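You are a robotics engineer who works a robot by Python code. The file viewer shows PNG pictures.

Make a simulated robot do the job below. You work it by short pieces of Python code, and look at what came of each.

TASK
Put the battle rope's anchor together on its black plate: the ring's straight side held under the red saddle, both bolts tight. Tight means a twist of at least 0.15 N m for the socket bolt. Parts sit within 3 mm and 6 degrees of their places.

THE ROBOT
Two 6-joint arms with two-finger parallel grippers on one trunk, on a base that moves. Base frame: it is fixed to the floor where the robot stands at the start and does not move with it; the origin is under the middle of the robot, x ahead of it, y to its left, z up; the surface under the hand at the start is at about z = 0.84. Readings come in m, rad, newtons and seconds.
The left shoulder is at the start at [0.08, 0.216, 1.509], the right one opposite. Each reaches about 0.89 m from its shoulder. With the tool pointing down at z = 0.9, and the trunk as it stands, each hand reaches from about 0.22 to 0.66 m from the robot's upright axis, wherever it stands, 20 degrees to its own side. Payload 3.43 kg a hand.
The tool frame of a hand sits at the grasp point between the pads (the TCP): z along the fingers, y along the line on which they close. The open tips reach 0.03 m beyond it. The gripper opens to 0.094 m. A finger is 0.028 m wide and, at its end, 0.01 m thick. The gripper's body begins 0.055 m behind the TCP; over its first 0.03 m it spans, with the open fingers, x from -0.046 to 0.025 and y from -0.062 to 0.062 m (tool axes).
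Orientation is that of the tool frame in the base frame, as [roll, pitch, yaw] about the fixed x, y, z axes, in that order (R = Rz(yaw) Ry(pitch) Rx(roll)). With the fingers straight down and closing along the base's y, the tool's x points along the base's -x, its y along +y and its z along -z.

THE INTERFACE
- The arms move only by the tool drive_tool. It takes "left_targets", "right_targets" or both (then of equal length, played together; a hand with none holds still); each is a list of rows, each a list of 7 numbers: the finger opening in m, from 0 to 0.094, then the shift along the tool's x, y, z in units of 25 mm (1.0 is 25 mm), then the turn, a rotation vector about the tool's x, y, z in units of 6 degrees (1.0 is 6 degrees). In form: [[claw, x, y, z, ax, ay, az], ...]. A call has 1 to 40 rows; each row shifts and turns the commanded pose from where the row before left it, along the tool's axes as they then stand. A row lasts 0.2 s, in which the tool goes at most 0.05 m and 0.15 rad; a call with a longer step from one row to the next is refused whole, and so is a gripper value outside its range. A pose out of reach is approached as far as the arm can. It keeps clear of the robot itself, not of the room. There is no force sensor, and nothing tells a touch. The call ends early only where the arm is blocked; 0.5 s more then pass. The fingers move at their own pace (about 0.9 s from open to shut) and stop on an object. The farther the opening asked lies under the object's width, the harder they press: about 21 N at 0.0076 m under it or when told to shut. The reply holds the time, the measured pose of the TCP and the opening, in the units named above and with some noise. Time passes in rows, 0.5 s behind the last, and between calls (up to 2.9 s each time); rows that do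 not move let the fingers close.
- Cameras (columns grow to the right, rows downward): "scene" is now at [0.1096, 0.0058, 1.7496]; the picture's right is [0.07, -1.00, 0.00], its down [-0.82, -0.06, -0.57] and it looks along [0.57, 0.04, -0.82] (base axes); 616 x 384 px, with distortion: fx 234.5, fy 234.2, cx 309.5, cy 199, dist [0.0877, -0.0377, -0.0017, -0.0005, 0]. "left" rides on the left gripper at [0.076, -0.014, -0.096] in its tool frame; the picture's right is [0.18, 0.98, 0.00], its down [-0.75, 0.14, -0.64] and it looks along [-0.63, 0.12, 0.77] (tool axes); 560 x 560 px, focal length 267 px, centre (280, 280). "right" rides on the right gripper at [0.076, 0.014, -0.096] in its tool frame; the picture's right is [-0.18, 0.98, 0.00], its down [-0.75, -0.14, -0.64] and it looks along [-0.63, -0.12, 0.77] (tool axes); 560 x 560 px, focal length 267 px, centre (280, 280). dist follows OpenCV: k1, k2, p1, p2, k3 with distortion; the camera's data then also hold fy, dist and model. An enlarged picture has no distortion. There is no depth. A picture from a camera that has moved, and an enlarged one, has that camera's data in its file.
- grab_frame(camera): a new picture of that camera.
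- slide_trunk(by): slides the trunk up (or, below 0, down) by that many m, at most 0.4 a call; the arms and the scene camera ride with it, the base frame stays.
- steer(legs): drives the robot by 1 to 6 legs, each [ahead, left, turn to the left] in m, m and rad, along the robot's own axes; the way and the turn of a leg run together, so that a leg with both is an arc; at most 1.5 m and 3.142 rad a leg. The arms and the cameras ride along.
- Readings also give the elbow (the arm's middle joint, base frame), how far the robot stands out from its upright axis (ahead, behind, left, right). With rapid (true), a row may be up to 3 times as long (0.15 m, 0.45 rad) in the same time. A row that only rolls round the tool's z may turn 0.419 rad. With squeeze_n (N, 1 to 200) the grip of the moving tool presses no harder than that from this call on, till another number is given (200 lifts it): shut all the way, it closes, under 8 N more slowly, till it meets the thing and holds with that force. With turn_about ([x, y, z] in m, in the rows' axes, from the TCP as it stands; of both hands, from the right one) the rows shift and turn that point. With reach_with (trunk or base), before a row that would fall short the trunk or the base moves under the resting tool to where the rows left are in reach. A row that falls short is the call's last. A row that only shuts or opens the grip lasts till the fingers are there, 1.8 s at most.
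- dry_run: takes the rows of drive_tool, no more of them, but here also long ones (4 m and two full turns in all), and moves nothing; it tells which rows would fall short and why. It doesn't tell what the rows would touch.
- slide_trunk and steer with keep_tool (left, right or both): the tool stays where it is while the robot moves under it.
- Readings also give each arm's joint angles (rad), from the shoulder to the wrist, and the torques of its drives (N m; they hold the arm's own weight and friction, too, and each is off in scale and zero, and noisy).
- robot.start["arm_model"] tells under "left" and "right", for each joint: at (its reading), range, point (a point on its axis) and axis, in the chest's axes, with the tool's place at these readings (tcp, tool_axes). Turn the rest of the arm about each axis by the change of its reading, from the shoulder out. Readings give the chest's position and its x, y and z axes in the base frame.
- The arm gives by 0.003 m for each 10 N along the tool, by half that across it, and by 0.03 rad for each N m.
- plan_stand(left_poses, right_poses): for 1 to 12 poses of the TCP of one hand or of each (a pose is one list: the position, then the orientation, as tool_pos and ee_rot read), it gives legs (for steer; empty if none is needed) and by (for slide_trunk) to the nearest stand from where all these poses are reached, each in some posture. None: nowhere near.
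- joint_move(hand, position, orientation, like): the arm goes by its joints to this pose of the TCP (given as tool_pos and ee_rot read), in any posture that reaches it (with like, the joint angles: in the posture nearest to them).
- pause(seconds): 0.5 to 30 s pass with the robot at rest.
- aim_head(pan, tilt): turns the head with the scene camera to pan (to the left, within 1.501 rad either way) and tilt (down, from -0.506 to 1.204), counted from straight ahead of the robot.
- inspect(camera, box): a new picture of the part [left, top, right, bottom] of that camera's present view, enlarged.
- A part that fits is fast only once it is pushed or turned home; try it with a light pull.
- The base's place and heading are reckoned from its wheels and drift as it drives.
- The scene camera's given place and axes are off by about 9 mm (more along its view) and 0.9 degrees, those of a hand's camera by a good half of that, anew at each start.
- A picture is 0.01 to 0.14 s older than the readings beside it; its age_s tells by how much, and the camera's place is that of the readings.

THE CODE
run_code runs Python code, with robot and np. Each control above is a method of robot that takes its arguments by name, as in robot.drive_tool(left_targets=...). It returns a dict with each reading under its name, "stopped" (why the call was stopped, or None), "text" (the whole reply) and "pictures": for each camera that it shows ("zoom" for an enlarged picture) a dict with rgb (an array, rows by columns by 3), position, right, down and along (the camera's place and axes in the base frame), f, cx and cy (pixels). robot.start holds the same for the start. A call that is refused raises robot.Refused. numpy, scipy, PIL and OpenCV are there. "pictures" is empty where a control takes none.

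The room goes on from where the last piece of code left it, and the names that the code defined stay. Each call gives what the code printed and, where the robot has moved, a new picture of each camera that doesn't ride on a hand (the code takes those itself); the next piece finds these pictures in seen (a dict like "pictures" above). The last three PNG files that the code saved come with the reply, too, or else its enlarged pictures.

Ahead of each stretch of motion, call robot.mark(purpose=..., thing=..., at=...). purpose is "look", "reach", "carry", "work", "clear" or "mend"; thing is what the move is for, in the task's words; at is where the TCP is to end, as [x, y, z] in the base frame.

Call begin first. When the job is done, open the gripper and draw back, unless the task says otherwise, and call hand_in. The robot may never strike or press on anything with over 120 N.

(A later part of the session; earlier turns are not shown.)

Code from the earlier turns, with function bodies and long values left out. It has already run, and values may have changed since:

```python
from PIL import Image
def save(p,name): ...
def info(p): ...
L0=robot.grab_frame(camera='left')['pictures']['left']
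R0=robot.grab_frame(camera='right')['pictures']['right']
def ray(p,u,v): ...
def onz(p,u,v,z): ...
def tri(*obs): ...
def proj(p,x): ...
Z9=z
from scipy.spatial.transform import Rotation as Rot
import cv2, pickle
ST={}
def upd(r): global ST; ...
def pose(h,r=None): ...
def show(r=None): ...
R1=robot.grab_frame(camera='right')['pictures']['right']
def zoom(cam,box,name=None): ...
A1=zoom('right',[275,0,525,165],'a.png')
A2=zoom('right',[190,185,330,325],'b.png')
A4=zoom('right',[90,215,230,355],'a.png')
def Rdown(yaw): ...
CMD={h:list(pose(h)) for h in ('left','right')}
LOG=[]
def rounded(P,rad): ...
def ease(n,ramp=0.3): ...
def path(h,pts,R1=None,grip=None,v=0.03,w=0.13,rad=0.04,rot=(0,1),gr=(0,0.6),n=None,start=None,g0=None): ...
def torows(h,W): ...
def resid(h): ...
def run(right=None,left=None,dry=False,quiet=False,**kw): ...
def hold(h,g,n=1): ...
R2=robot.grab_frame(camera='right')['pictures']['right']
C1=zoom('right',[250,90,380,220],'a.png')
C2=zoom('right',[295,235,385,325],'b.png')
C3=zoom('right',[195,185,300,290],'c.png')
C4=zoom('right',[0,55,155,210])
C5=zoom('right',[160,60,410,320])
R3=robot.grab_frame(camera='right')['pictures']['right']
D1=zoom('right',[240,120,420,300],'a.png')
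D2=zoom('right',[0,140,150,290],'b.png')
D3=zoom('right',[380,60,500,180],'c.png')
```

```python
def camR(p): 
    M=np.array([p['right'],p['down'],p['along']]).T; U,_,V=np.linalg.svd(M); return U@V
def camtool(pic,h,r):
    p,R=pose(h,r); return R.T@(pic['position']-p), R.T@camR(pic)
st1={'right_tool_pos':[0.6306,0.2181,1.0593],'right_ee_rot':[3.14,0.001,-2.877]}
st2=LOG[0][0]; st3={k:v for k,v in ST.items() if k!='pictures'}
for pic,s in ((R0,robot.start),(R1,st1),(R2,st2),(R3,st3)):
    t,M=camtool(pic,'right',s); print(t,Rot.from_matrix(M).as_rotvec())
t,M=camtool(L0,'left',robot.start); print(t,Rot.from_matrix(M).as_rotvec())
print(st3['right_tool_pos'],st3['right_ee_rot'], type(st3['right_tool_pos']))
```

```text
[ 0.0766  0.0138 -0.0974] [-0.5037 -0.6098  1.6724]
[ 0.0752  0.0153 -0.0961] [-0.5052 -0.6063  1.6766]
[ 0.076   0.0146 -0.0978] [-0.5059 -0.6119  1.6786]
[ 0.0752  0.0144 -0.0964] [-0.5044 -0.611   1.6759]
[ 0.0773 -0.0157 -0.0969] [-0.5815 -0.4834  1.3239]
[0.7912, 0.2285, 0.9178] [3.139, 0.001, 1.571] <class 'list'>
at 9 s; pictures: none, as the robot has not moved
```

```python
from scipy.optimize import least_squares
NOM={'right':(np.array([0.0758,0.0144,-0.0967]),Rot.from_rotvec([-0.5048,-0.6098,1.6759]).as_matrix())}
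Mm=np.diag([1,-1,1.]); NOM['left']=(Mm@NOM['right'][0], Mm@NOM['right'][1]@np.diag([-1,1,1.]))
print(Rot.from_matrix(NOM['left'][1]).as_rotvec())
VIEWS={}; OBS=[]; TOBS=[]
def addview(name,h,pic,st=None,sig=1.0):
    p,R=pose(h,st or ST); t,M=NOM[h]
    R2_=camR(pic)@M.T; p2=pic['position']-R@t
    Rm=R@Rot.from_rotvec(0.4*Rot.from_matrix(R.T@R2_).as_rotvec()).as_matrix()
    VIEWS[name]=dict(h=h,p=(p+p2)/2,R=Rm,sig=sig)
def nrm(pic,u,v): return np.array([(u-pic['cx'])/pic['f'],(v-pic['cy'])/pic['f']])
def ob(view,pic,s=1.5,**pts):
    for k,(u,v) in pts.items():
        OBS[:]=[o for o in OBS if not(o[0]==view and o[1]==k)]
        OBS.append((view,k,nrm(pic,u,v),max(s/pic['f'],0.0006)))
PTS={}; MOUNT={h:np.zeros(6) for h in NOM}; VD={}
EXTRA=[]
def mount(h,m=None):
    m=MOUNT[h] if m is None else m; t,M=NOM[h]
    return t+m[:3],M@Rot.from_rotvec(m[3:]).as_matrix()
def vpose(v,d=None):
    V=VIEWS[v]; d=VD.get(v,np.zeros(6)) if d is None else d
    return V['p']+d[:3],Rot.from_rotvec(d[3:]).as_matrix()@V['R']
def vcam(v,d=None,m=None):
    p,R=vpose(v,d); t,M=mount(VIEWS[v]['h'],m); return p+R@t,R@M
def cal(pic,v):
    c,M=vcam(v); q=dict(pic); q.update(position=c,right=M[:,0],down=M[:,1],along=M[:,2]); return q
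def tcal(pic,h):
    c,M=mount(h); q=dict(pic); q.update(position=c,right=M[:,0],down=M[:,1],along=M[:,2]); return q
def BA(verbose=True):
    names=sorted({o[1] for o in OBS if sum(q[1]==o[1] for q in OBS)>1}); vs=sorted({o[0] for o in OBS})
    O=[o for o in OBS if o[1] in names]
    for k in names:
        if k not in PTS:
            A=np.zeros((3,3));b=np.zeros(3)
            for o in O:
                if o[1]==k:
                    c,M=vcam(o[0]); d=M@np.r_[o[2],1]; d/=np.linalg.norm(d); P=np.eye(3)-np.outer(d,d); A+=P; b+=P@c
            PTS[k]=np.linalg.solve(A,b)
    hs=['right','left']
    x0=np.r_[np.concatenate([MOUNT[h] for h in hs]),np.concatenate([VD.get(v,np.zeros(6)) for v in vs]),np.concatenate([PTS[k] for k in names])]
    def un(x):
        m={h:x[6*i:6*i+6] for i,h in enumerate(hs)}; d={v:x[12+6*i:18+6*i] for i,v in enumerate(vs)}; n=12+6*len(vs)
        return m,d,{k:x[n+3*i:n+3*i+3] for i,k in enumerate(names)}
    def f(x):
        m,d,P=un(x); cams={v:vcam(v,d[v],m[VIEWS[v]['h']]) for v in vs}; r=[]
        for v,k,uv,s in O:
            c,M=cams[v]; q=M.T@(P[k]-c); r.append((q[:2]/q[2]-uv)/s)
        for h in hs: r.append(m[h]/np.r_[[0.004]*3,[0.007]*3])
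        for v in vs: r.append(d[v]/np.r_[[0.0004]*3,[0.0012]*3]/VIEWS[v]['sig'])
        for e in EXTRA: r.append(np.atleast_1d(e(m,P)))
        return np.concatenate(r)
    s=least_squares(f,x0,x_scale=0.001,loss='soft_l1',f_scale=2.0)
    m,d,P=un(s.x); MOUNT.update(m); VD.update(d); PTS.update(P)
    sd=np.sqrt(np.diag(np.linalg.inv(s.jac.T@s.jac))); ms,ds,Ps=un(sd)
    if verbose:
        for h in hs: print(h,'mount',np.round(m[h]*1000,1),'+-',np.round(ms[h]*1000,1))
        for v in vs: print(v,np.round(d[v]*1000,1))
        for k in names: print(k,P[k],np.round(Ps[k]*1000,1))
        r=s.fun[:2*len(O)].reshape(-1,2); print('rms',np.sqrt((r**2).mean()),[(o[0],o[1],np.round(e,1).tolist()) for o,e in zip(O,r) if np.abs(e).max()>2.5])
addview('v1','right',R1,st1,sig=6); addview('v2','right',R2,st2); addview('v3','right',R3,st3)
ob('v1',A1,hR=(188,166.5),hL=(307.5,177.5),cFR=(35,281),cNR=(61,-3),pFR=(8,308),mNL=(95,447))
OBS[:]=[o for o in OBS if o[1] not in('cNR',)]
ob('v1',A2,s=2,mNL=(511,60),mFL=(430,534),six=(125,205))
ob('v1',A4,s=2,b1=(149,287))
ob('v2',C4,hL=(29.5,68.5),hR=(176,286),cFR=(438,455),pFR=(492,484))
ob('v2',C5,s=1,mNL=(36.5,139),mFL=(508,33))
ob('v2',C3,six=(290,209)); ob('v2',C2,b1=(193,260))
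ob('v3',D2,s=2,cFR=(136,411),pFR=(229,449),mNL=(380,118)); ob('v3',D3,s=2.5,mFL=(432,155))
ob('v2',C1,s=2,s1=(476,181),s2=(64,265),s3=(93,401)); ob('v3',D1,s=2,s1=(531,199),s2=(45,285),s3=(83,415))
BA()
```

```text
[-0.5809 -0.4809  1.3257]
right mount [ 12.9 -11.7  -0.9 -11.9  -0.7   6.5] +- [2.7 2.3 4.  4.1 5.7 6.5]
left mount [ 0. -0.  0.  0. -0. -0.] +- [4. 4. 4. 7. 7. 7.]
v1 [ -0.   -2.  -14.3 146.    5.5 -14. ]
v2 [-0.2  0.1  0.1 -0.2  0.   0.1]
v3 [ 0.2 -0.   0.1 -0.1  0.3  0.1]
b1 [0.8157 0.0236 0.8179] [2.4 3.5 5.2]
cFR [0.5967 0.241  0.8506] [2.3 2.5 4.4]
hL [0.5556 0.3475 0.8561] [2.8 3.  4.6]
hR [0.5544 0.2986 0.8548] [2.6 2.8 4.6]
mFL [0.8935 0.28   0.8407] [2.6 3.1 4.7]
mNL [0.6754 0.2818 0.8452] [2.2 2.5 4.3]
pFR [0.6079 0.2293 0.8504] [2.3 2.4 4.4]
s1 [0.8634 0.2391 0.8493] [2.4 3.1 5. ]
s2 [0.7631 0.2406 0.8519] [2.1 2.8 5.1]
s3 [0.7633 0.2061 0.8514] [2.1 2.9 4.9]
six [0.723  0.1575 0.8451] [2.1 2.5 4.8]
rms 1.865029420678259 [('v1', 'hL', [-2.7, 0.2]), ('v1', 'six', [-11.5, 2.1]), ('v1', 'b1', [2.4, -3.8])]
at 9 s; pictures: none, as the robot has not moved
```

```python
OBS[:]=[o for o in OBS if o[1]!='b1']
ob('v1',A4,s=2,b2=(149,287)); ob('v2',C2,b1=(193,260),b2=(207,404))
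PTS.clear(); VD.clear(); MOUNT['right']=np.zeros(6)
BA()
```

```text
right mount [ 1.1  1.1  0.  -8.9 -1.4 -1.4] +- [2.1 1.9 4.  3.8 5.  5.7]
left mount [ 0. -0. -0. -0. -0.  0.] +- [4. 4. 4. 7. 7. 7.]
v1 [-0.4 -0.1 -0.7  0.5  0.8 -5.4]
v2 [-0.1 -0.2 -0.  -0.3  0.1  0.6]
v3 [ 0.1  0.2  0.   0.  -0.  -0.5]
b2 [0.825  0.0128 0.868 ] [2.1 2.4 4.6]
cFR [0.6069 0.2285 0.8484] [1.8 1.9 4.3]
hL [0.5615 0.3358 0.8496] [2.2 2.3 4.5]
hR [0.5616 0.2861 0.8497] [2.1 2.1 4.5]
mFL [0.9039 0.2703 0.8422] [2.1 2.2 4.6]
mNL [0.6859 0.27   0.8423] [1.7 1.8 4.3]
pFR [0.6189 0.2169 0.8486] [1.8 1.8 4.3]
s1 [0.8751 0.2292 0.8491] [2.  2.3 4.9]
s2 [0.7751 0.2294 0.8501] [1.8 2.1 5.1]
s3 [0.7755 0.1949 0.8498] [1.7 2.2 4.9]
six [0.7381 0.1514 0.8551] [1.6 1.7 4.4]
rms 0.25354164000013996 []
at 9 s; pictures: none, as the robot has not moved
```

```python
F1=zoom('right',[350,190,410,250],'a.png'); F2=zoom('right',[160,220,220,280],'b.png')
```

```text
at 9 s; pictures: a.png, b.png
```

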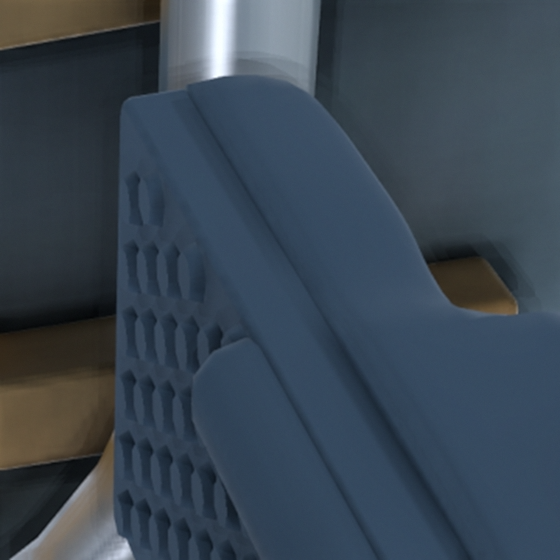

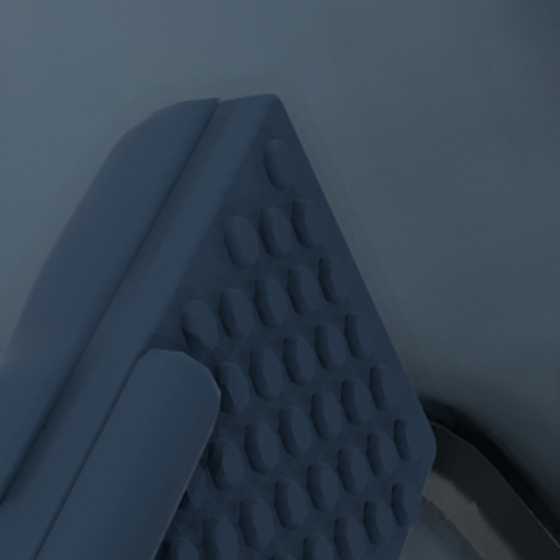

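```python
FO={'right':[],'left':[]}   # (sx,sy,opening,uv)
def fob(h,pic,g,**c):
    for k,(u,v) in c.items():
        FO[h].append(({'n':1,'f':-1}[k[0]],{'p':1,'m':-1}[k[1]],g,nrm(pic,u,v),2.0/pic['f']+0.0004))
FP={'right':np.zeros(3),'left':np.zeros(3)}
def fres(h):
    def e(m,P):
        if not FO[h]: return np.zeros(0)
        t,M=mount(h,m[h])
        def rr(a):
            r=[]
            for sx,sy,g,uv,s in FO[h]:
                q=M.T@(np.array([sx*(0.013+a[0]),sy*(g/2+a[1]),0.03+a[2]])-t); r.append((q[:2]/q[2]-uv)/s)
            return np.r_[np.concatenate(r),a/np.array([0.002,0.0007,0.0002])]
        a=np.zeros(3)
        for it in range(2):
            r0=rr(a); J=np.array([(rr(a+1e-6*np.eye(3)[i])-r0)/1e-6 for i in range(3)]).T; a=a-np.linalg.lstsq(J,r0,rcond=None)[0]
        FP[h]=a; return rr(a)
    return e
EXTRA[:]=[fres('right'),fres('left')]
fob('right',F1,0.094,np=(121,101),fp=(116,530)); fob('right',F2,0.094,nm=(277,94),fm=(437,445))
BA(); print(FP, EXTRA[0](MOUNT,PTS))
```

```text
right mount [ 1.8  1.8 -2.4 -9.4  0.  -7.1] +- [1.1 0.6 1.6 3.7 3.7 2.3]
left mount [-0.  0. -0. -0.  0. -0.] +- [4. 4. 4. 7. 7. 7.]
v1 [ 0.5 -0.7 -0.6  2.   1.2 -5.3]
v2 [ 0.  -0.2  0.  -0.3 -0.1  0.7]
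v3 [-0.   0.2 -0.   0.1  0.  -0.6]
b2 [0.8266 0.0133 0.8702] [1.  2.1 2.4]
cFR [0.6071 0.228  0.851 ] [1.2 1.1 1.8]
hL [0.561  0.3351 0.8522] [1.5 1.3 2.1]
hR [0.5614 0.2854 0.8524] [1.4 1.2 2.1]
mFL [0.904  0.2715 0.8446] [1.2 1.2 2.7]
mNL [0.6859 0.27   0.8446] [0.9 1.1 1.9]
pFR [0.6191 0.2165 0.8512] [1.1 1.1 1.8]
s1 [0.8754 0.2302 0.8515] [1.1 1.5 3.2]
s2 [0.7755 0.2298 0.8522] [0.7 1.5 3.4]
s3 [0.7761 0.1953 0.852 ] [0.7 1.7 3.1]
six [0.7388 0.1516 0.8574] [0.7 1.2 2.1]
rms 0.24861488045207153 []
{'right': array([ 0.0007, -0.0003,  0.    ]), 'left': array([0., 0., 0.])} [ 0.6017  1.1572 -0.7329 -2.4329 -0.6121 -1.065   0.7897  2.3631  0.3411 -0.4511  0.0073]
at 9 s; pictures: none, as the robot has not moved
```

```python
def ringline(W,L,rc,n=40):
    # local: bar along x at y=0, ring extends to -y ; centre line
    h=W/2; pts=[]
    pts+=[(x,0) for x in np.linspace(-h+rc,h-rc,n)]
    pts+=[(h-rc+rc*np.sin(a),-rc+rc*np.cos(a)) for a in np.linspace(0,np.pi/2,12)]
    pts+=[(h,y) for y in np.linspace(-rc,-(L-h),n)]
    pts+=[(h*np.cos(a),-(L-h)-h*np.sin(a)) for a in np.linspace(0,np.pi,2*n)]
    pts+=[(-h,y) for y in np.linspace(-(L-h),-rc,n)]
    pts+=[(-h+rc-rc*np.cos(a),-rc+rc*np.sin(a)) for a in np.linspace(0,np.pi/2,12)]
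    return np.c_[np.array(pts),np.zeros(len(pts))]
def raydist(pic,u,v,C):
    o,d=ray(pic,u,v); X=C-o; X=X-np.outer(X@d,d)
    a=X[:-1]; b=X[1:]-a; t=np.clip(-(a*b).sum(1)/np.maximum((b*b).sum(1),1e-14),0,1)
    return np.linalg.norm(a+b*t[:,None],axis=1).min()
def overlay(pic,curves,name,pts=(),scale=1):
    im=cv2.resize(pic['rgb'],None,fx=scale,fy=scale,interpolation=cv2.INTER_CUBIC).copy()
    cols=[(0,255,0),(255,255,0),(0,255,255),(255,0,255),(255,128,0)]
    for i,C in enumerate(curves):
        q=np.array([proj(pic,x) for x in C])*scale-0.5
        cv2.polylines(im,[np.round(q*16).astype(np.int32)],False,cols[i%5],1,cv2.LINE_AA,4)
    for x in pts:
        q=proj(pic,x)*scale; cv2.drawMarker(im,(int(q[0]),int(q[1])),(255,0,255),cv2.MARKER_CROSS,9,1)
    Image.fromarray(im).save(name)
sil=[(cal(C1,'v2'),[(160,122),(250,101),(330,86),(160,173),(250,154),(330,137),(79,220),(94,300),(122,230),(133,300),(404,180),(406,280),(360,180),(364,280),(245,462),(243,422)]),
     (cal(D1,'v3'),[(160,138),(260,118),(360,100),(160,197),(260,178),(360,160),(61,260),(78,330),(112,250),(126,320),(452,190),(396,190),(255,479),(250,439)]),
     (cal(A2,'v1'),[(330,323),(330,350),(330,454),(330,480),(420,400),(393,400),(198,400),(225,400)])]
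def ringC(x): return ringline(x[4],x[5],0.008)@Rot.from_euler('z',x[3]).as_matrix().T+x[:3]
def f(x):
    C=ringC(x); return [(raydist(p,u,v,C)-x[6])*1000 for p,q in sil for u,v in q]
s=least_squares(f,[0.82,0.25,0.857,0,0.062,0.07,0.005],x_scale=0.001); print(s.x,np.round(s.fun,1)); RING=s.x
overlay(sil[1][0],[ringC(RING)],'a.png')
```

```text
[0.8194 0.2517 0.8581 0.0054 0.0659 0.0729 0.005 ] [-0.1  0.3 -0.2 -0.  -0.1 -0.1 -0.3 -0.2 -0.1 -0.4  0.1 -0.1 -0.2  0.1 -0.1  0.3  0.2  0.3  0.   0.  -0.1  0.   0.4  0.5  0.1 -0.  -0.   0.1 -0.3
  0.1 -0.6  0.2  0.1  0.2 -0.4  0.4  0.3 -0.3]
at 9 s; pictures: a.png
```

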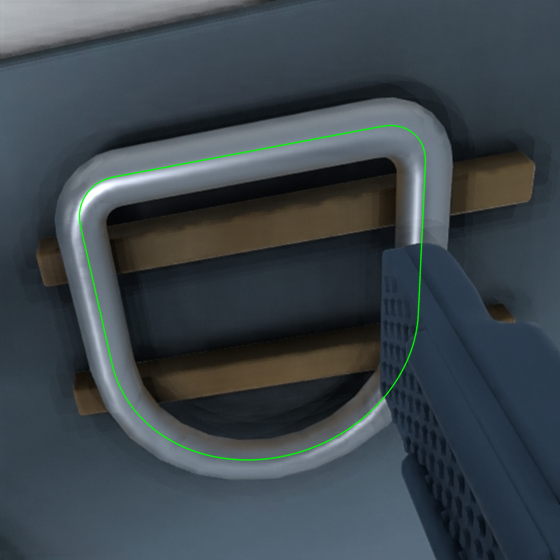

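```python
def sync(h,gain=1.0,view=None):
    p,R=pose(h) if view is None else vpose(view)
    CMD[h][0]=CMD[h][0]+gain*(p-CMD[h][0])
    CMD[h][1]=Rot.from_rotvec(gain*Rot.from_matrix(R@CMD[h][1].T).as_rotvec()).as_matrix()@CMD[h][1]
sync('right',view='v3'); sync('left')
def look(name,h='right',fn='a.png'):
    pic=robot.grab_frame(camera=h)['pictures'][h]; addview(name,h,pic); PIC[name]=pic
    if fn: save(pic,fn)
    return pic
PIC={}
G=np.array([0.8195,0.2245,0.884])
robot.mark(purpose='reach',thing='the ring',at=G.tolist())
r=run(right=path('right',[[G[0],G[1],0.912],G],Rdown(np.pi/2+0.005),v=0.015,rad=0.015))
look('v4',fn=None); E1=zoom('right',[150,130,430,410],'a.png')
overlay(cal(E1,'v4'),[ringC(RING)],'a.png')
```

```text
right rows 5 pos [0.8201, 0.2246, 0.8871] grip 0.0939 resid mm/mrad [0.6 0.1 3.1] [-3.  -3.6  3.2] q [-0.058, 0.759, 0.0, 0.799, -0.002, -1.555, 1.887] tau [-0.72, 21.95, -0.28, 6.68, 0.08, 0.11, 0.01]
at 11 s; pictures: scene, a.png
```

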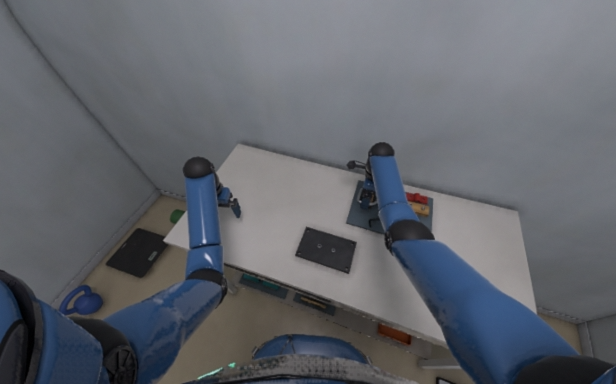

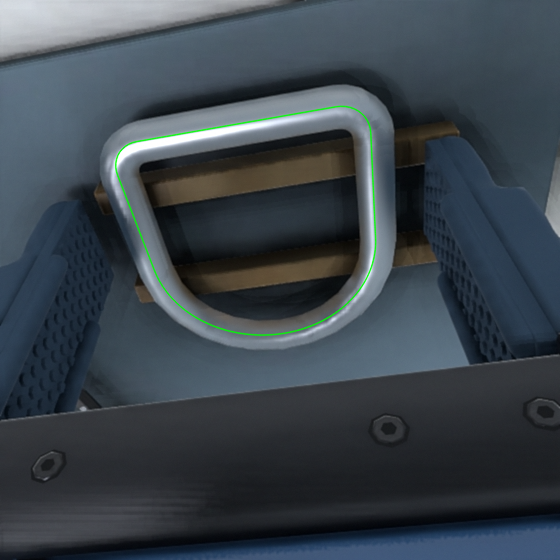

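```python
r=run(right=hold('right',0.082,2)); print(r['time'],r['chest position'])
look('v5',fn=None); E2=zoom('right',[150,130,430,410],'a.png')
overlay(cal(E2,'v5'),[ringC(RING)],'a.png')
E3=zoom('right',[330,175,410,255],'b.png')
```

```text
right rows 2 pos [0.8209, 0.2242, 0.8869] grip 0.0818 resid mm/mrad [ 1.4 -0.3  2.9] [ 4.  -1.6  0.2] q [-0.056, 0.761, 0.0, 0.796, 0.003, -1.557, 1.885] tau [-2.0, 20.06, -0.41, 6.11, 0.26, -0.11, 0.05]
11.8 [0.1232, 0.2232, 1.3713]
at 12 s; pictures: scene, a.png, b.png
```

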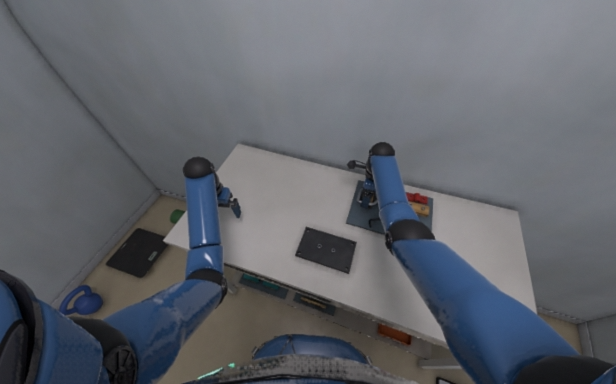

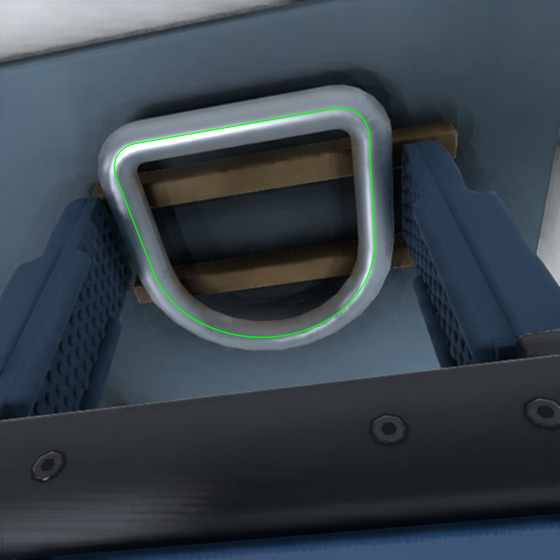

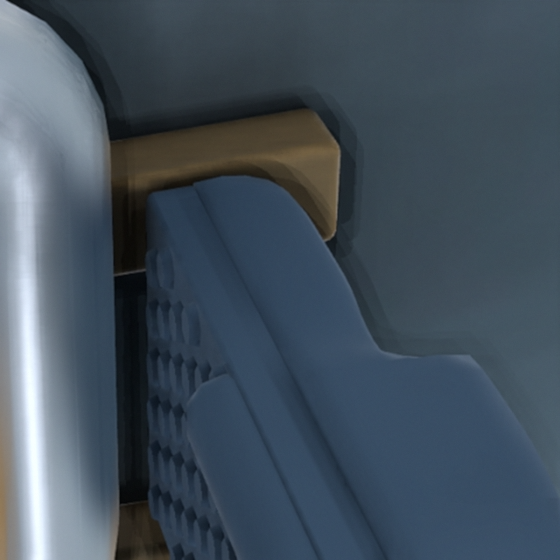

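```python
r=run(right=path('right',[[0.8195,0.2245,0.8878]],n=1)+[(np.array([0.8195,0.2245,0.8878]),CMD['right'][1],0.064)]*3)
look('v6',fn=None); E4=zoom('right',[180,140,400,360],'a.png')
overlay(cal(E4,'v6'),[ringC(RING)],'a.png')
```

```text
right rows 4 pos [0.8188, 0.2247, 0.8876] grip 0.0741 resid mm/mrad [-0.7  0.2 -0.2] [ 4.  -1.6  0.2] q [-0.056, 0.754, 0.0, 0.815, 0.003, -1.569, 1.885] tau [-0.71, 25.15, -0.73, 6.93, -0.07, 0.09, -0.01]
at 13 s; pictures: scene, a.png
```

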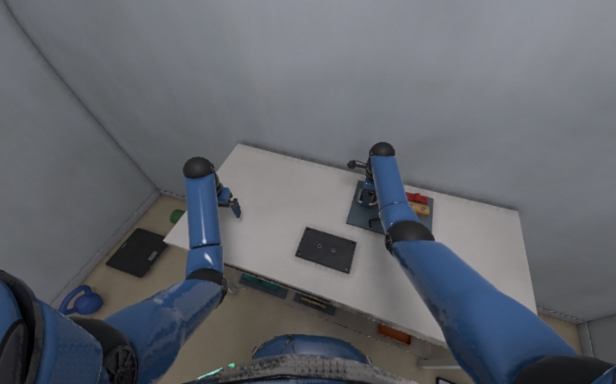

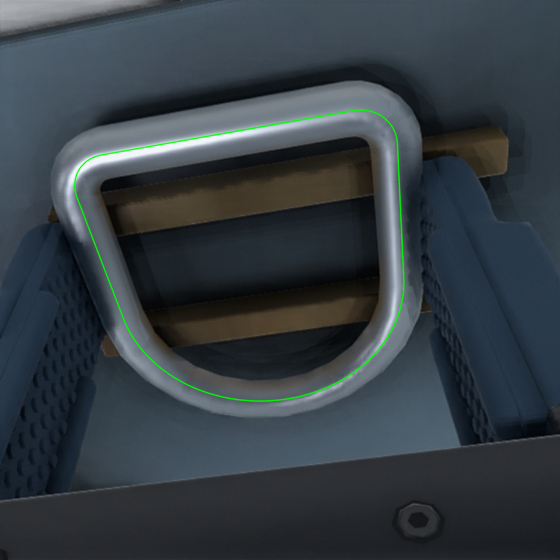

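```python
def fres(h):
    def e(m,P):
        if not FO[h]: return np.zeros(0)
        t,M=mount(h,m[h])
        def rr(a):
            r=[]
            for sx,sy,g,uv,s in FO[h]:
                q=M.T@(np.array([sx*(0.0138+a[0]),sy*(g/2+a[1]),0.03+a[2]])-t); r.append((q[:2]/q[2]-uv)/s)
            return np.r_[np.concatenate(r),a/np.array([0.001,0.0015,0.0004])]
        a=np.zeros(3)
        for it in range(2):
            r0=rr(a); J=np.array([(rr(a+1e-6*np.eye(3)[i])-r0)/1e-6 for i in range(3)]).T; a=a-np.linalg.lstsq(J,r0,rcond=None)[0]
        FP[h]=a; return rr(a)
    return e
EXTRA[:]=[fres('right'),fres('left'),lambda m,P:(P['s1'][2]-0.8567)/0.0008,lambda m,P:(P['s1'][2]-P['s2'][2])/0.0002,lambda m,P:(P['s3'][2]-P['s2'][2])/0.0002,
  lambda m,P:(P['hL'][2]-P['hR'][2])/0.0001,lambda m,P:(P['cFR'][2]-P['hR'][2])/0.0001,lambda m,P:(P['pFR'][2]-P['hR'][2])/0.0002,lambda m,P:(P['mNL'][2]-P['mFL'][2])/0.0003]
ob('v5',E3,s=3,s1=(333,238)); ob('v6',E4,s=1.5,s1=(506,175),s3=(106,357))
fob('right',E3,0.0818,np=(148,195))
BA(); print(FP)
robot.mark(purpose='carry',thing='the ring',at=[0.561,0.283,0.887])
W=path('right',[[0.8195,0.2245,0.925],[0.565,0.283,0.925],[0.561,0.283,0.905]],rad=0.03)
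r=run(right=W)
look('v7',fn='b.png'); E5=zoom('right',[180,100,400,320],'a.png')
```

```text
right mount [ 3.5  1.9 -5.5 -8.8  1.3 -6.7] +- [1.  0.6 1.3 3.  3.2 2.1]
left mount [-0. -0.  0.  0. -0.  0.] +- [4. 4. 4. 7. 7. 7.]
v1 [ 1.8  0.4 -0.3  3.3 -0.4 -4. ]
v2 [-0.  -0.1 -0.  -0.3 -0.1  0.6]
v3 [ 0.1  0.3  0.   0.1 -0.1 -0.6]
v5 [-0.1 -0.2  0.1 -0.  -0.  -0.1]
v6 [-0.  -0.1  0.1 -0.1  0.2  0.2]
b2 [0.8273 0.0147 0.8727] [0.8 2.  2.2]
cFR [0.6072 0.2297 0.8536] [1.1 1.  1.6]
hL [0.5605 0.3372 0.8536] [1.2 1.2 1.6]
hR [0.5609 0.2872 0.8536] [1.2 1.1 1.6]
mFL [0.9049 0.2734 0.8472] [0.8 0.8 1.6]
mNL [0.6862 0.2718 0.8472] [0.8 0.9 1.6]
pFR [0.6192 0.2181 0.8536] [1.  1.  1.6]
s1 [0.8756 0.2327 0.8561] [0.6 0.6 0.8]
s2 [0.7762 0.232  0.8561] [0.5 0.7 0.8]
s3 [0.7768 0.198  0.8561] [0.5 0.8 0.9]
six [0.7392 0.1531 0.8597] [0.6 1.1 1.9]
rms 0.368672932841653 []
{'right': array([ 0.0002,  0.0007, -0.0001]), 'left': array([0., 0., 0.])}
right rows 13 pos [0.6159, 0.2725, 0.9243] grip 0.0741 resid mm/mrad [ 54.9 -10.5  19.3] [ 3.  -1.6  0.2] q [-0.316, 0.251, 0.0, 1.758, 0.002, -2.009, 2.145] tau [-0.34, 15.47, -0.37, 7.64, 0.11, -0.04, -0.06]
at 15 s; pictures: scene, b.png, a.png
```

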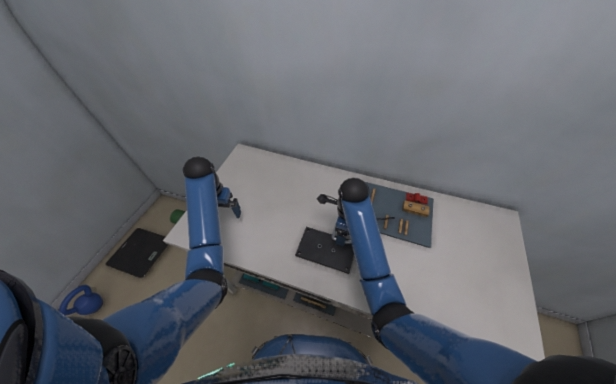

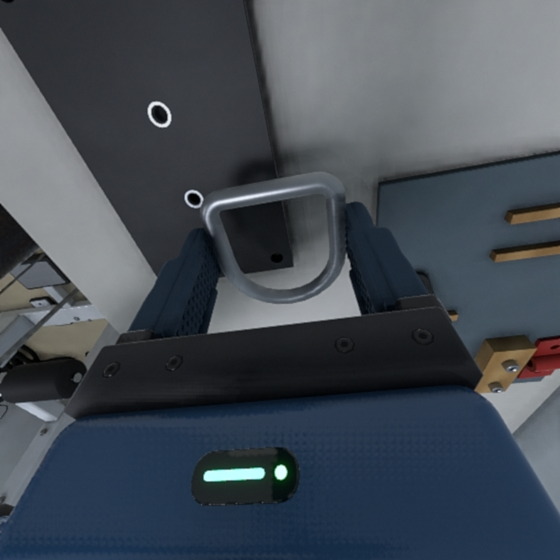

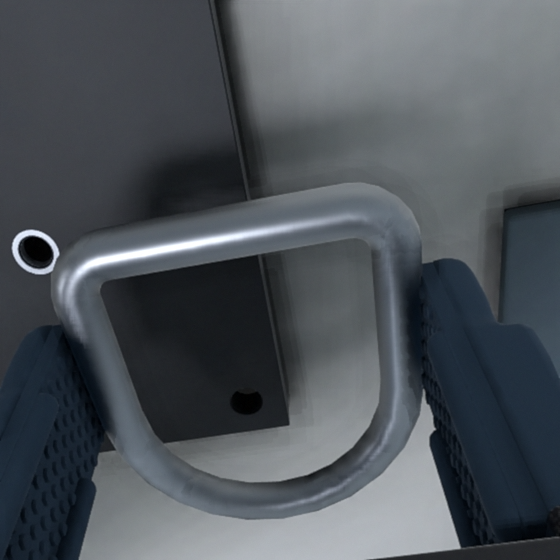

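```python
print(r['text'][:900])
AM=robot.start['arm_model']
def fk(h,q):
    m=AM[h]; R=np.eye(3); t=np.zeros(3); P=[]
    for i in range(7):
        a=np.array(m['axis'][i]); p=np.array(m['point'][i]); P.append(R@p+t)
        if np.linalg.norm(a)<0.5: continue
        Q=Rot.from_rotvec(a/np.linalg.norm(a)*(q[i]-m['at'][i])).as_matrix()
        t=R@(p-Q@p)+t; R=R@Q
    return R@np.array(m['tcp'])+t,R@np.array(m['tool_axes']).T,P
def chest(dz=0,r=None):
    r=r or ST; return np.array(r['chest position'])+[0,0,dz],np.array(r['chest axes']).T
def ik(h,p,R,q0=None,dz=0):
    c,C=chest(dz); pl=C.T@(np.array(p)-c); Rl=C.T@R
    q0=np.array(ST[h+'_joint angles'] if q0 is None else q0,float); idx=[0,1,3,4,5,6]
    def f(x):
        q=q0.copy(); q[idx]=x; a,B,_=fk(h,q); return np.r_[a-pl,0.3*Rot.from_matrix(B@Rl.T).as_rotvec()]
    s=least_squares(f,q0[idx]); q=q0.copy(); q[idx]=s.x
    rg=np.array(AM[h]['range']); mar=np.minimum(q-rg[:,0],rg[:,1]-q); mar[2]=9
    return q,np.linalg.norm(s.fun),mar
c,C=chest(); a,B,_=fk('right',ST['right_joint angles']); print(c+C@a,ST['right_tool_pos'])
for dz in (0,0.02,0.04,0.06):
    print('dz',dz)
    for P_ in ([0.561,0.283,0.885],[0.561,0.283,0.905],[0.561,0.31,0.92],[0.561,0.287,0.93],[0.875,0.035,0.885],[0.875,0.035,0.91],[0.827,0.015,0.905]):
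        q,e,m=ik('right',P_,Rdown(np.pi),dz=dz); print(P_,np.round(q,2),round(e,4),round(m.min(),3))
```

```text
time: 15.5
left_tool_pos: [0.5527, 0.6971, 0.918]
left_ee_rot: [3.141, -0.003, -2.879]
left_grip_width: 0.0941
left_joint angles: [0.274, 0.368, 0.0, 1.566, 0.0, -1.934, -0.274]
left_joint torques: [0.75, 13.75, -0.99, 4.77, -0.04, 0.13, 0.02]
left_elbow: [0.2841, 0.5399, 1.0444]
right_tool_pos: [0.6159, 0.2725, 0.9243]
right_ee_rot: [3.14, -0.003, 1.576]
right_grip_width: 0.0741
right_joint angles: [-0.316, 0.251, 0.0, 1.758, 0.002, -2.009, 2.145]
right_joint torques: [-0.34, 15.47, -0.37, 7.64, 0.11, -0.04, -0.06]
right_elbow: [0.3645, 0.1067, 1.0269]
right hand out of reach, approached as far as the arm can: row 10 (row 10: joint 5 at its end (1 is at the shoulder); short by 0.02 m and 0.0 rad)
right joints allow a turn about the tool's z of: [0.873, -5.061]
trunk travel left (down, up): [-0.7, 0.14]
robot x, y, heading: [0.1201, 0.2282, 0.266]
stands out: [0.585, 0.4, 0.406, 0.331]
c
[0.6153 0.2729 0.9251] [0.6159, 0.2725, 0.9243]
dz 0
[0.561, 0.283, 0.885] [-0.41  0.12  0.    1.8  -0.   -1.92  0.68] 0.0 0.085
[0.561, 0.283, 0.905] [-0.41  0.14  0.    1.85 -0.   -1.98  0.68] 0.0 0.024
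[0.561, 0.31, 0.92] [-0.47  0.19  0.    1.82 -0.   -2.01  0.73] 0.0 -0.007
[0.561, 0.287, 0.93] [-0.42  0.16  0.    1.89 -0.   -2.06  0.69] 0.0 -0.05
[0.875, 0.035, 0.885] [ 0.27  0.93  0.    0.45  0.   -1.39 -0.  ] 0.0 0.419
[0.875, 0.035, 0.91] [ 0.27  0.88  0.    0.63  0.   -1.52 -0.  ] 0.0 0.491
[0.827, 0.015, 0.905] [ 0.3   0.66  0.    1.04  0.   -1.7  -0.04] 0.0 0.311
dz 0.02
[0.561, 0.283, 0.885] [-0.41  0.11  0.    1.75 -0.   -1.86  0.68] 0.0 0.146
[0.561, 0.283, 0.905] [-0.41  0.12  0.    1.8  -0.   -1.92  0.68] 0.0 0.085
[0.561, 0.31, 0.92] [-0.47  0.18  0.    1.78 -0.   -1.95  0.73] 0.0 0.053
[0.561, 0.287, 0.93] [-0.42  0.15  0.    1.85 -0.   -2.    0.69] 0.0 0.011
[0.875, 0.035, 0.885] [ 0.27  1.02  0.    0.22  0.   -1.23 -0.  ] 0.0032 0.183
[0.875, 0.035, 0.91] [ 0.27  0.92  0.    0.5   0.   -1.42 -0.  ] 0.0 0.465
[0.827, 0.015, 0.905] [ 0.3   0.66  0.    0.97  0.   -1.63 -0.04] 0.0 0.375
dz 0.04
[0.561, 0.283, 0.885] [-0.41  0.1   0.    1.7  -0.   -1.8   0.68] 0.0 0.208
[0.561, 0.283, 0.905] [-0.41  0.11  0.    1.75 -0.   -1.86  0.68] 0.0 0.146
[0.561, 0.31, 0.92] [-0.47  0.16  0.    1.73 -0.   -1.89  0.73] 0.0 0.114
[0.561, 0.287, 0.93] [-0.42  0.13  0.    1.81 -0.   -1.94  0.69] 0.0 0.072
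[0.875, 0.035, 0.885] [ 0.27  0.99  0.    0.22  0.   -1.19 -0.  ] 0.0109 0.183
[0.875, 0.035, 0.91] [ 0.27  1.02  0.    0.22  0.   -1.24 -0.  ] 0.0014 0.183
[0.827, 0.015, 0.905] [ 0.3   0.67  0.    0.9   0.   -1.56 -0.04] 0.0 0.444
dz 0.06
[0.561, 0.283, 0.885] [-0.41  0.1   0.    1.64 -0.   -1.74  0.68] 0.0 0.269
[0.561, 0.283, 0.905] [-0.41  0.1   0.    1.7  -0.   -1.8   0.68] 0.0 0.208
[0.561, 0.31, 0.92] [-0.47  0.15  0.    1.68 -0.   -1.83  0.73] 0.0 0.174
[0.561, 0.287, 0.93] [-0.42  0.12  0.    1.76 -0.   -1.87  0.69] 0.0 0.133
[0.875, 0.035, 0.885] [ 0.27  0.96  0.    0.22  0.   -1.15 -0.  ] 0.0191 0.183
[0.875, 0.035, 0.91] [ 0.27  0.99  0.    0.22  0.   -1.2  -0.  ] 0.009 0.183
[0.827, 0.015, 0.905] [ 0.3   0.68  0.    0.8   0.   -1.49 -0.04] 0.0 0.519
at 15 s; pictures: none, as the robot has not moved
```

```python
sync('right',view='v7')
E6=zoom('right',[125,90,245,210],'a.png')
E7=zoom('right',[460,300,560,400],'b.png')
E8=zoom('right',[370,140,560,330],'c.png')
def ellipse_center(pic,u,v,rad,thr=None,bright=True):
    g=pic['rgb'].astype(float).mean(2); u0,v0=int(u-rad),int(v-rad)
    sub=g[max(v0,0):int(v+rad),max(u0,0):int(u+rad)]; u0=max(u0,0); v0=max(v0,0)
    sub=cv2.resize(sub,None,fx=4,fy=4,interpolation=cv2.INTER_CUBIC)
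    t=thr or (np.percentile(sub,97)+np.percentile(sub,35))/2
    m=((sub>t) if bright else (sub<t)).astype(np.uint8)
    cs,_=cv2.findContours(m,cv2.RETR_EXTERNAL,cv2.CHAIN_APPROX_NONE); c=max(cs,key=cv2.contourArea)
    (x,y),(a,b),an=cv2.fitEllipse(c); return (round(u0+(x+0.5)/4,2),round(v0+(y+0.5)/4,2)),(round(a/4,1),round(b/4,1))
print(ellipse_center(E6,161,113,85),ellipse_center(E6,322,508,52))
print(ellipse_center(A1,188,166,28),ellipse_center(A1,307,177,28),ellipse_center(C4,176,286,35),ellipse_center(C4,30,68,40))
```

```text
((161.11, 114.35), (94.9, 128.8)) ((321.55, 508.46), (74.6, 89.5))
((188.16, 166.49), (29.4, 39.0)) ((307.27, 178.29), (27.9, 39.9)) ((176.08, 286.05), (34.8, 59.3)) ((29.16, 68.65), (40.0, 74.4))
at 15 s; pictures: a.png, b.png, c.png
```

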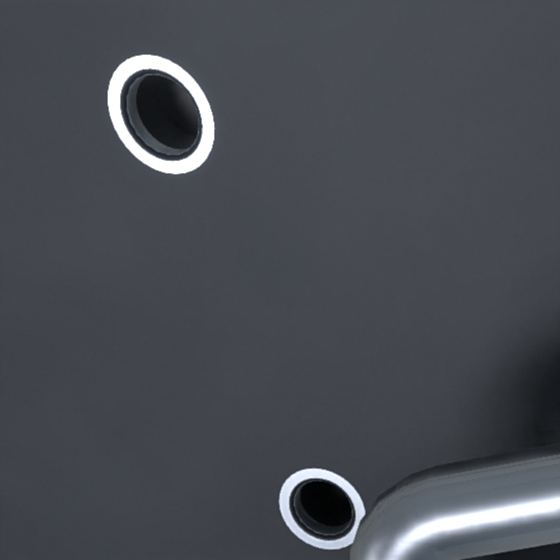

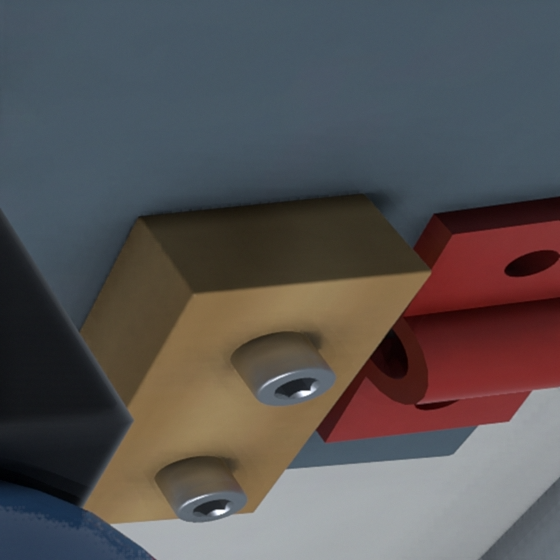

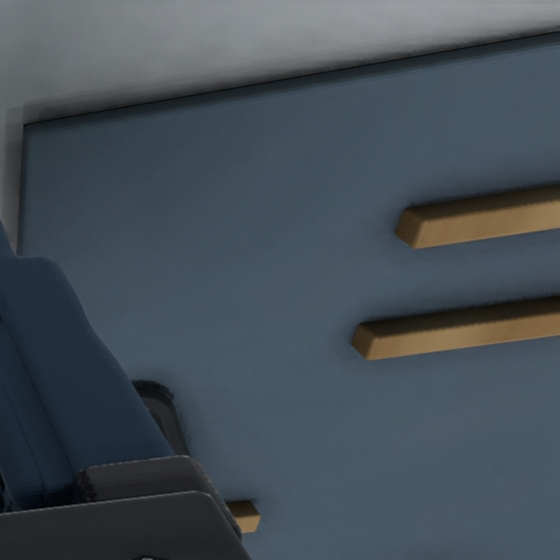

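```python
ob('v1',A1,s=1,hR=(188.16,166.49),hL=(307.27,178.29)); ob('v2',C4,s=1,hR=(176.08,286.05),hL=(29.16,68.65))
ob('v7',E6,s=1,hL=(161.1,114.6),hR=(321.6,508.6))
ob('v7',E7,s=2,b1=(297,387),b2=(212,507),kA=(195,294),kB=(431,271),sh1=(532,263),sA=(454,233))
ob('v2',C2,s=2,kA=(91,175),kB=(273,148),sh1=(420,169),sA=(334,137),sh2=(433,325),sB=(363,377))
ob('v7',E7,s=2,sB=(326,443))
ob('v7',E8,s=2,s2=(413,249),s3=(369,360),mNL=(29,135))
ob('v7',E5,s=1.5,cFR=(246.5,402),pFR=(289,425))
BA(); print(FP)
# ring in hand, in tool frame
silh=[(tcal(E5,'right'),[(150,217),(250,199),(330,185),(150,272),(250,255),(330,241),(112,320),(138,400),(374,280),(378,370),(420,260),(267,519),(267,483),(58,315)])]
def ringT(x):
    Rr=Rot.from_euler('xyz',x[3:6]).as_matrix()@np.array([[0,1,0],[1,0,0],[0,0,-1.]])
    return ringline(0.066,0.073,0.008)@Rr.T+x[:3]
def f(x):
    C=ringT(x); return np.r_[[(raydist(p,u,v,C)-0.005)/0.0003 for p,q in silh for u,v in q],x[1]/0.0005,(x[2]-0.0258)/0.0007,x[3:6]/0.02]
s=least_squares(f,[0.027,0,0.026,0,0,0],x_scale=0.001); print(s.x,np.round(s.fun,1)); RH=s.x
```

```text
right mount [ 3.8  2.1 -6.  -8.9  0.5 -4.8] +- [0.7 0.5 1.  2.8 2.5 1.6]
left mount [-0.  0. -0.  0.  0.  0.] +- [4. 4. 4. 7. 7. 7.]
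v1 [ 1.7  1.  -0.1  2.2 -0.2 -2.1]
v2 [-0.   0.  -0.  -0.1 -0.1  0.5]
v3 [ 0.1  0.4 -0.1  0.1 -0.3 -0.7]
v5 [-0.1 -0.1  0.  -0.  -0.  -0. ]
v6 [ 0.   0.   0.  -0.   0.1  0.2]
v7 [-0.  -0.4  0.3 -0.3 -0.1 -0.5]
b1 [0.8268 0.0619 0.8737] [0.6 1.  1.2]
b2 [0.827  0.0154 0.8735] [0.7 1.1 1.2]
cFR [0.6069 0.2303 0.8534] [0.5 0.8 1.1]
hL [0.5603 0.3381 0.8534] [0.6 0.8 1.1]
hR [0.5605 0.2881 0.8534] [0.6 0.8 1.1]
kA [0.8068 0.0836 0.8658] [0.6 1.  1.2]
kB [0.8467 0.0833 0.8652] [0.7 1.  1.2]
mFL [0.9054 0.2735 0.847 ] [0.6 0.7 1.1]
mNL [0.686  0.2724 0.8469] [0.4 0.7 1.1]
pFR [0.6188 0.2187 0.8534] [0.5 0.8 1.1]
s1 [0.8759 0.2326 0.8561] [0.4 0.6 0.8]
s2 [0.7761 0.2322 0.856 ] [0.4 0.7 0.8]
s3 [0.7768 0.1982 0.856 ] [0.4 0.7 0.9]
sA [0.8623 0.0748 0.8529] [0.7 1.1 1.2]
sB [ 0.8683 -0.0031  0.8529] [0.9 1.5 1.4]
sh1 [0.8816 0.0617 0.8526] [0.8 1.2 1.2]
six [0.7391 0.1535 0.8598] [0.5 0.9 1.4]
rms 0.3406228293021033 []
{'right': array([ 0.0003,  0.0009, -0.0001]), 'left': array([0., 0., 0.])}
[ 0.0293  0.0004  0.0267 -0.0089 -0.0066  0.0021] [ 0.2  0.3  0.1  0.3  0.2 -0.2  1.3 -0.3 -1.2  0.7 -1.4 -0.8 -1.1 -0.4  0.9  1.3 -0.4 -0.3  0.1]
at 15 s; pictures: none, as the robot has not moved
```

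```python
def check(h,W,dz=0):
    q=None; worst=(9,None); 
    for p,R,g in W:
        q,e,m=ik(h,p,R,q,dz); 
        if e>1e-3: print('unreachable',p,e)
        if m.min()<worst[0]: worst=(round(m.min(),3),int(m.argmin()),np.round(p,3))
    print('min margin',worst,'end q',np.round(q,2)); return worst[0]
T=np.array([0.5600,0.2838,0.890])
W=path('right',[[0.572,0.281,0.903],T],Rdown(np.pi/2+0.005),v=0.02,rad=0.02)
if check('right',W)>0:
    robot.mark(purpose='carry',thing='the ring',at=[0.56,0.2838,0.885])
    r=run(right=W)
    look('v8',fn=None); G1=zoom('right',[190,110,370,290],'a.png')
    print(ellipse_center(G1,*proj(cal(G1,'v8'),PTS['hL']),55),proj(cal(G1,'v8'),PTS['hL']),proj(cal(G1,'v8'),PTS['hR']))
```

```text
min margin (np.float64(0.009), 5, array([0.608, 0.274, 0.92 ])) end q [-0.42  0.12  0.    1.81 -0.   -1.94  2.25]
right rows 5 pos [0.5604, 0.2844, 0.8903] grip 0.0741 resid mm/mrad [0.4 0.6 0.3] [ 0.  -0.4  1.2] q [-0.417, 0.126, 0.0, 1.817, 0.0, -1.941, 2.246] tau [-0.47, 13.79, -0.49, 7.59, 0.03, 0.07, 0.04]
((205.76, 63.99), (81.7, 92.8)) [208.5515  66.4943] [270.6582 360.5426]
at 17 s; pictures: scene, a.png
```

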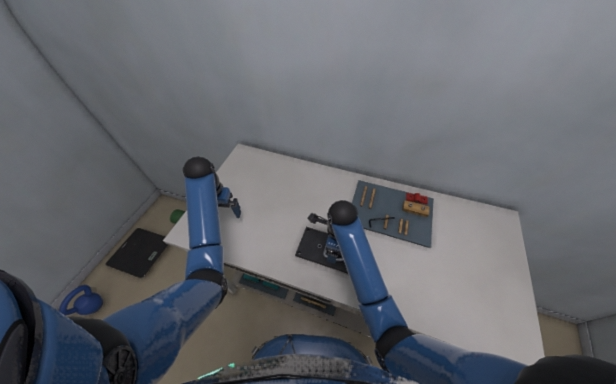

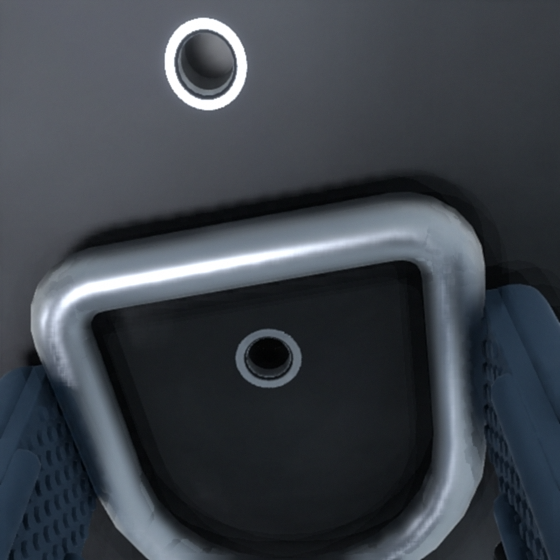

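```python
e=ellipse_center(G1,268.5,358,42); print(e)
ob('v8',G1,s=1,hL=(205.76,64.1),hR=(e[0][0],e[0][1]+0.2)); BA(False)
p,R=vpose('v8'); bar=p+R@RH[:3]; mid=(PTS['hL']+PTS['hR'])/2; print(bar,mid,PTS['hL']-PTS['hR'])
overlay(tcal(G1,'right'),[ringT(RH)],'a.png')
d=mid+[0,0,0.0048]-bar; print(d)
r=run(right=path('right',[CMD['right'][0]+d],n=3))
look('v9',fn=None); G2=zoom('right',[190,110,370,290],'b.png')
```

```text
((268.63, 358.49), (58.4, 65.6))
[0.5606 0.313  0.8633] [0.5602 0.3133 0.8533] [-0.0002  0.0501  0.    ]
[-0.0004  0.0003 -0.0052]
right rows 3 pos [0.561, 0.2839, 0.8857] grip 0.0741 resid mm/mrad [ 1.4 -0.2  0.9] [-0.   0.6  0.2] q [-0.414, 0.122, 0.0, 1.805, 0.002, -1.927, 2.243] tau [-0.77, 12.72, -0.57, 8.08, 0.05, 0.1, -0.02]
at 18 s; pictures: scene, a.png, b.png
```

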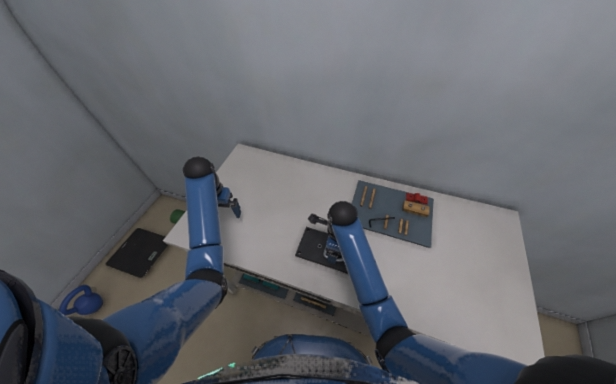

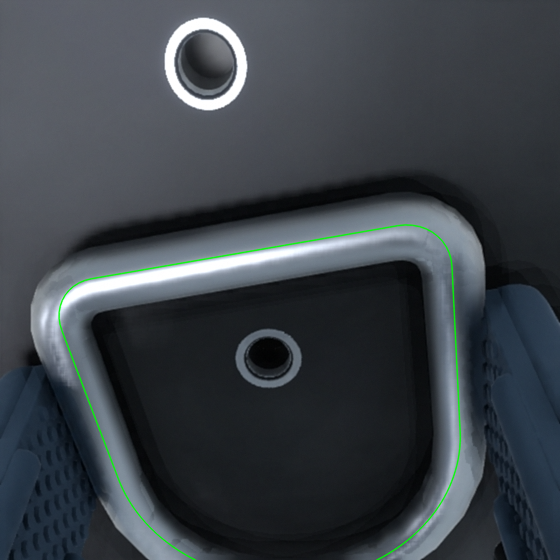

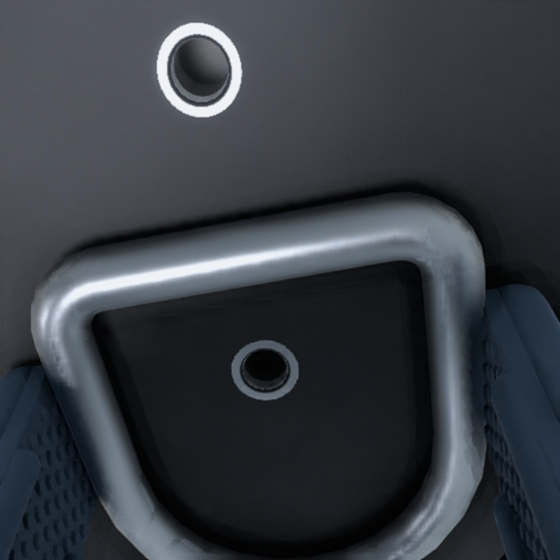

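```python
z=zoom('scene',[295,190,385,275],'a.png')
z=zoom('scene',[175,145,265,230],'b.png')
c=cal(PIC['v7'],'v7')
cR=cal(R3,'v3')
for q in [(556,50),(520,150),(480,270)]: print(onz(cR,*q,0.843))
cR=cal(R2,'v2')
for q in [(446,0),(432,100),(414,220)]: print(onz(cR,*q,0.843))
def Rt(yaw,tilt): # fingers lean away from the camera side by tilt
    return Rdown(yaw)@Rot.from_rotvec([0,-tilt,0]).as_matrix()
print(Rt(np.pi,0.087)[:,2])
for t in (0,0.087):
    print(ik('right',[0.8833-0.03*np.sin(t),0.0373,0.878],Rt(np.pi+0.077,t)))
```

```text
[0.9441 0.2842 0.843 ]
[0.9446 0.2366 0.843 ]
[0.9483 0.1401 0.843 ]
[0.9472 0.3157 0.843 ]
[0.9484 0.2455 0.843 ]
[0.9492 0.1119 0.843 ]
[ 0.0869  0.     -0.9962]
(array([ 0.2642,  1.0373,  0.    ,  0.2182,  0.0002, -1.2463, -0.0773]), np.float64(0.005207903339612605), array([1.6033, 1.1269, 9.    , 0.1833, 2.8622, 0.7608, 2.9246]))
(array([ 0.2665,  0.8492,  0.    ,  0.5942,  0.0072, -1.3565, -0.0808]), np.float64(3.3333290341582416e-09), array([1.601 , 1.315 , 9.    , 0.5593, 2.8551, 0.6506, 2.9212]))
at 18 s; pictures: a.png, b.png
```

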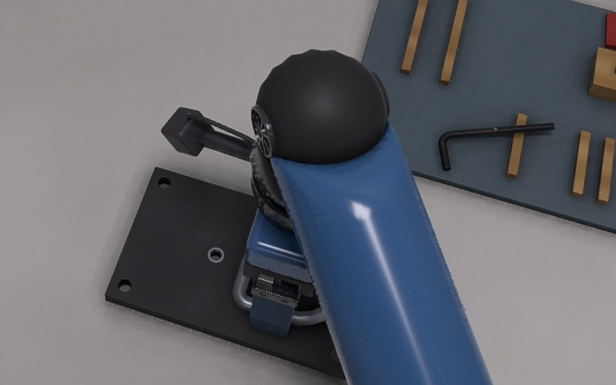

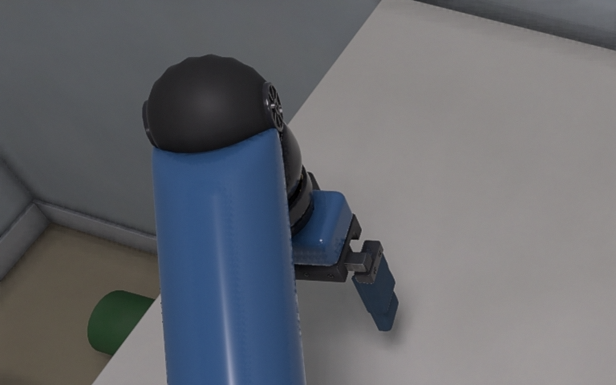

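```python
def tcp(tip,R): return np.array(tip)-0.03*R[:,2]
p0=CMD['right'][0]
RS=Rt(np.pi+0.077,0.087)
robot.mark(purpose='clear',thing='the ring',at=[p0[0],p0[1],0.906])
W1=hold('right',0.088,1)+hold('right',0.088,1)
r=run(right=W1)
H=tcp([0.880,0.0373,0.885],RS)
W=path('right',[p0+[0,0,0.022],[0.66,0.215,0.928],[0.80,0.09,0.935],H],RS,grip=0.094,rad=0.02,rot=(0.1,0.9))
if check('right',W)>0:
    robot.mark(purpose='reach',thing='the red saddle',at=tcp([0.8833,0.0373,0.85],RS).tolist())
    r=run(right=W)
    look('v10',fn='a.png')
```

```text
right rows 2 pos [0.5614, 0.2838, 0.8845] grip 0.0878 resid mm/mrad [ 1.8 -0.3 -0.3] [2.  0.6 0.2] q [-0.415, 0.124, 0.0, 1.801, 0.002, -1.925, 2.246] tau [-1.02, 12.56, -0.29, 6.88, -0.03, -0.01, 0.02]
min margin (np.float64(0.008), 5, array([0.604, 0.254, 0.916])) end q [ 0.27  0.8   0.    0.81  0.01 -1.52 -0.08]
right rows 21 pos [0.8774, 0.0368, 0.9149] grip 0.0926 resid mm/mrad [-0.  -0.3  0. ] [ 1.8 -2.9  1.7] q [0.269, 0.794, 0.0, 0.82, 0.01, -1.525, -0.082] tau [-0.42, 23.74, -0.44, 7.95, -0.1, 0.05, -0.01]
at 23 s; pictures: scene, a.png
```

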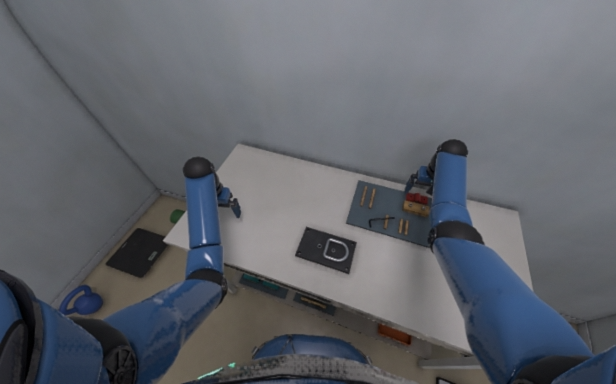

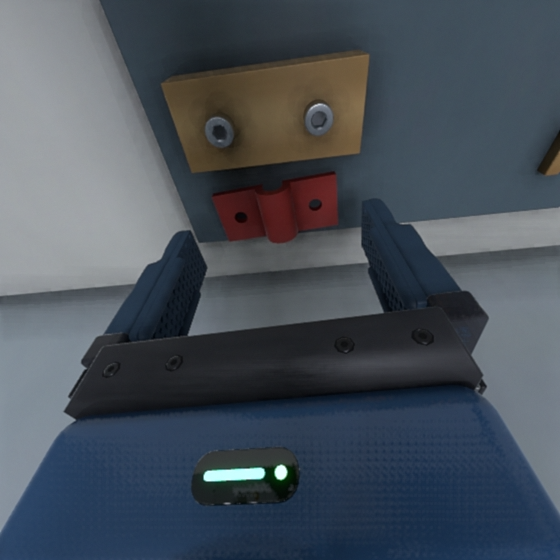

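```python
H1=zoom('right',[205,135,350,280],'a.png')
H2=zoom('right',[155,10,375,230],'b.png')
H3=zoom('right',[295,95,345,145]); H4=zoom('right',[195,107,245,157])
Image.fromarray(np.hstack([H3['rgb'],H4['rgb']])).save('c.png')
```

```text
at 23 s; pictures: a.png, b.png, c.png
```

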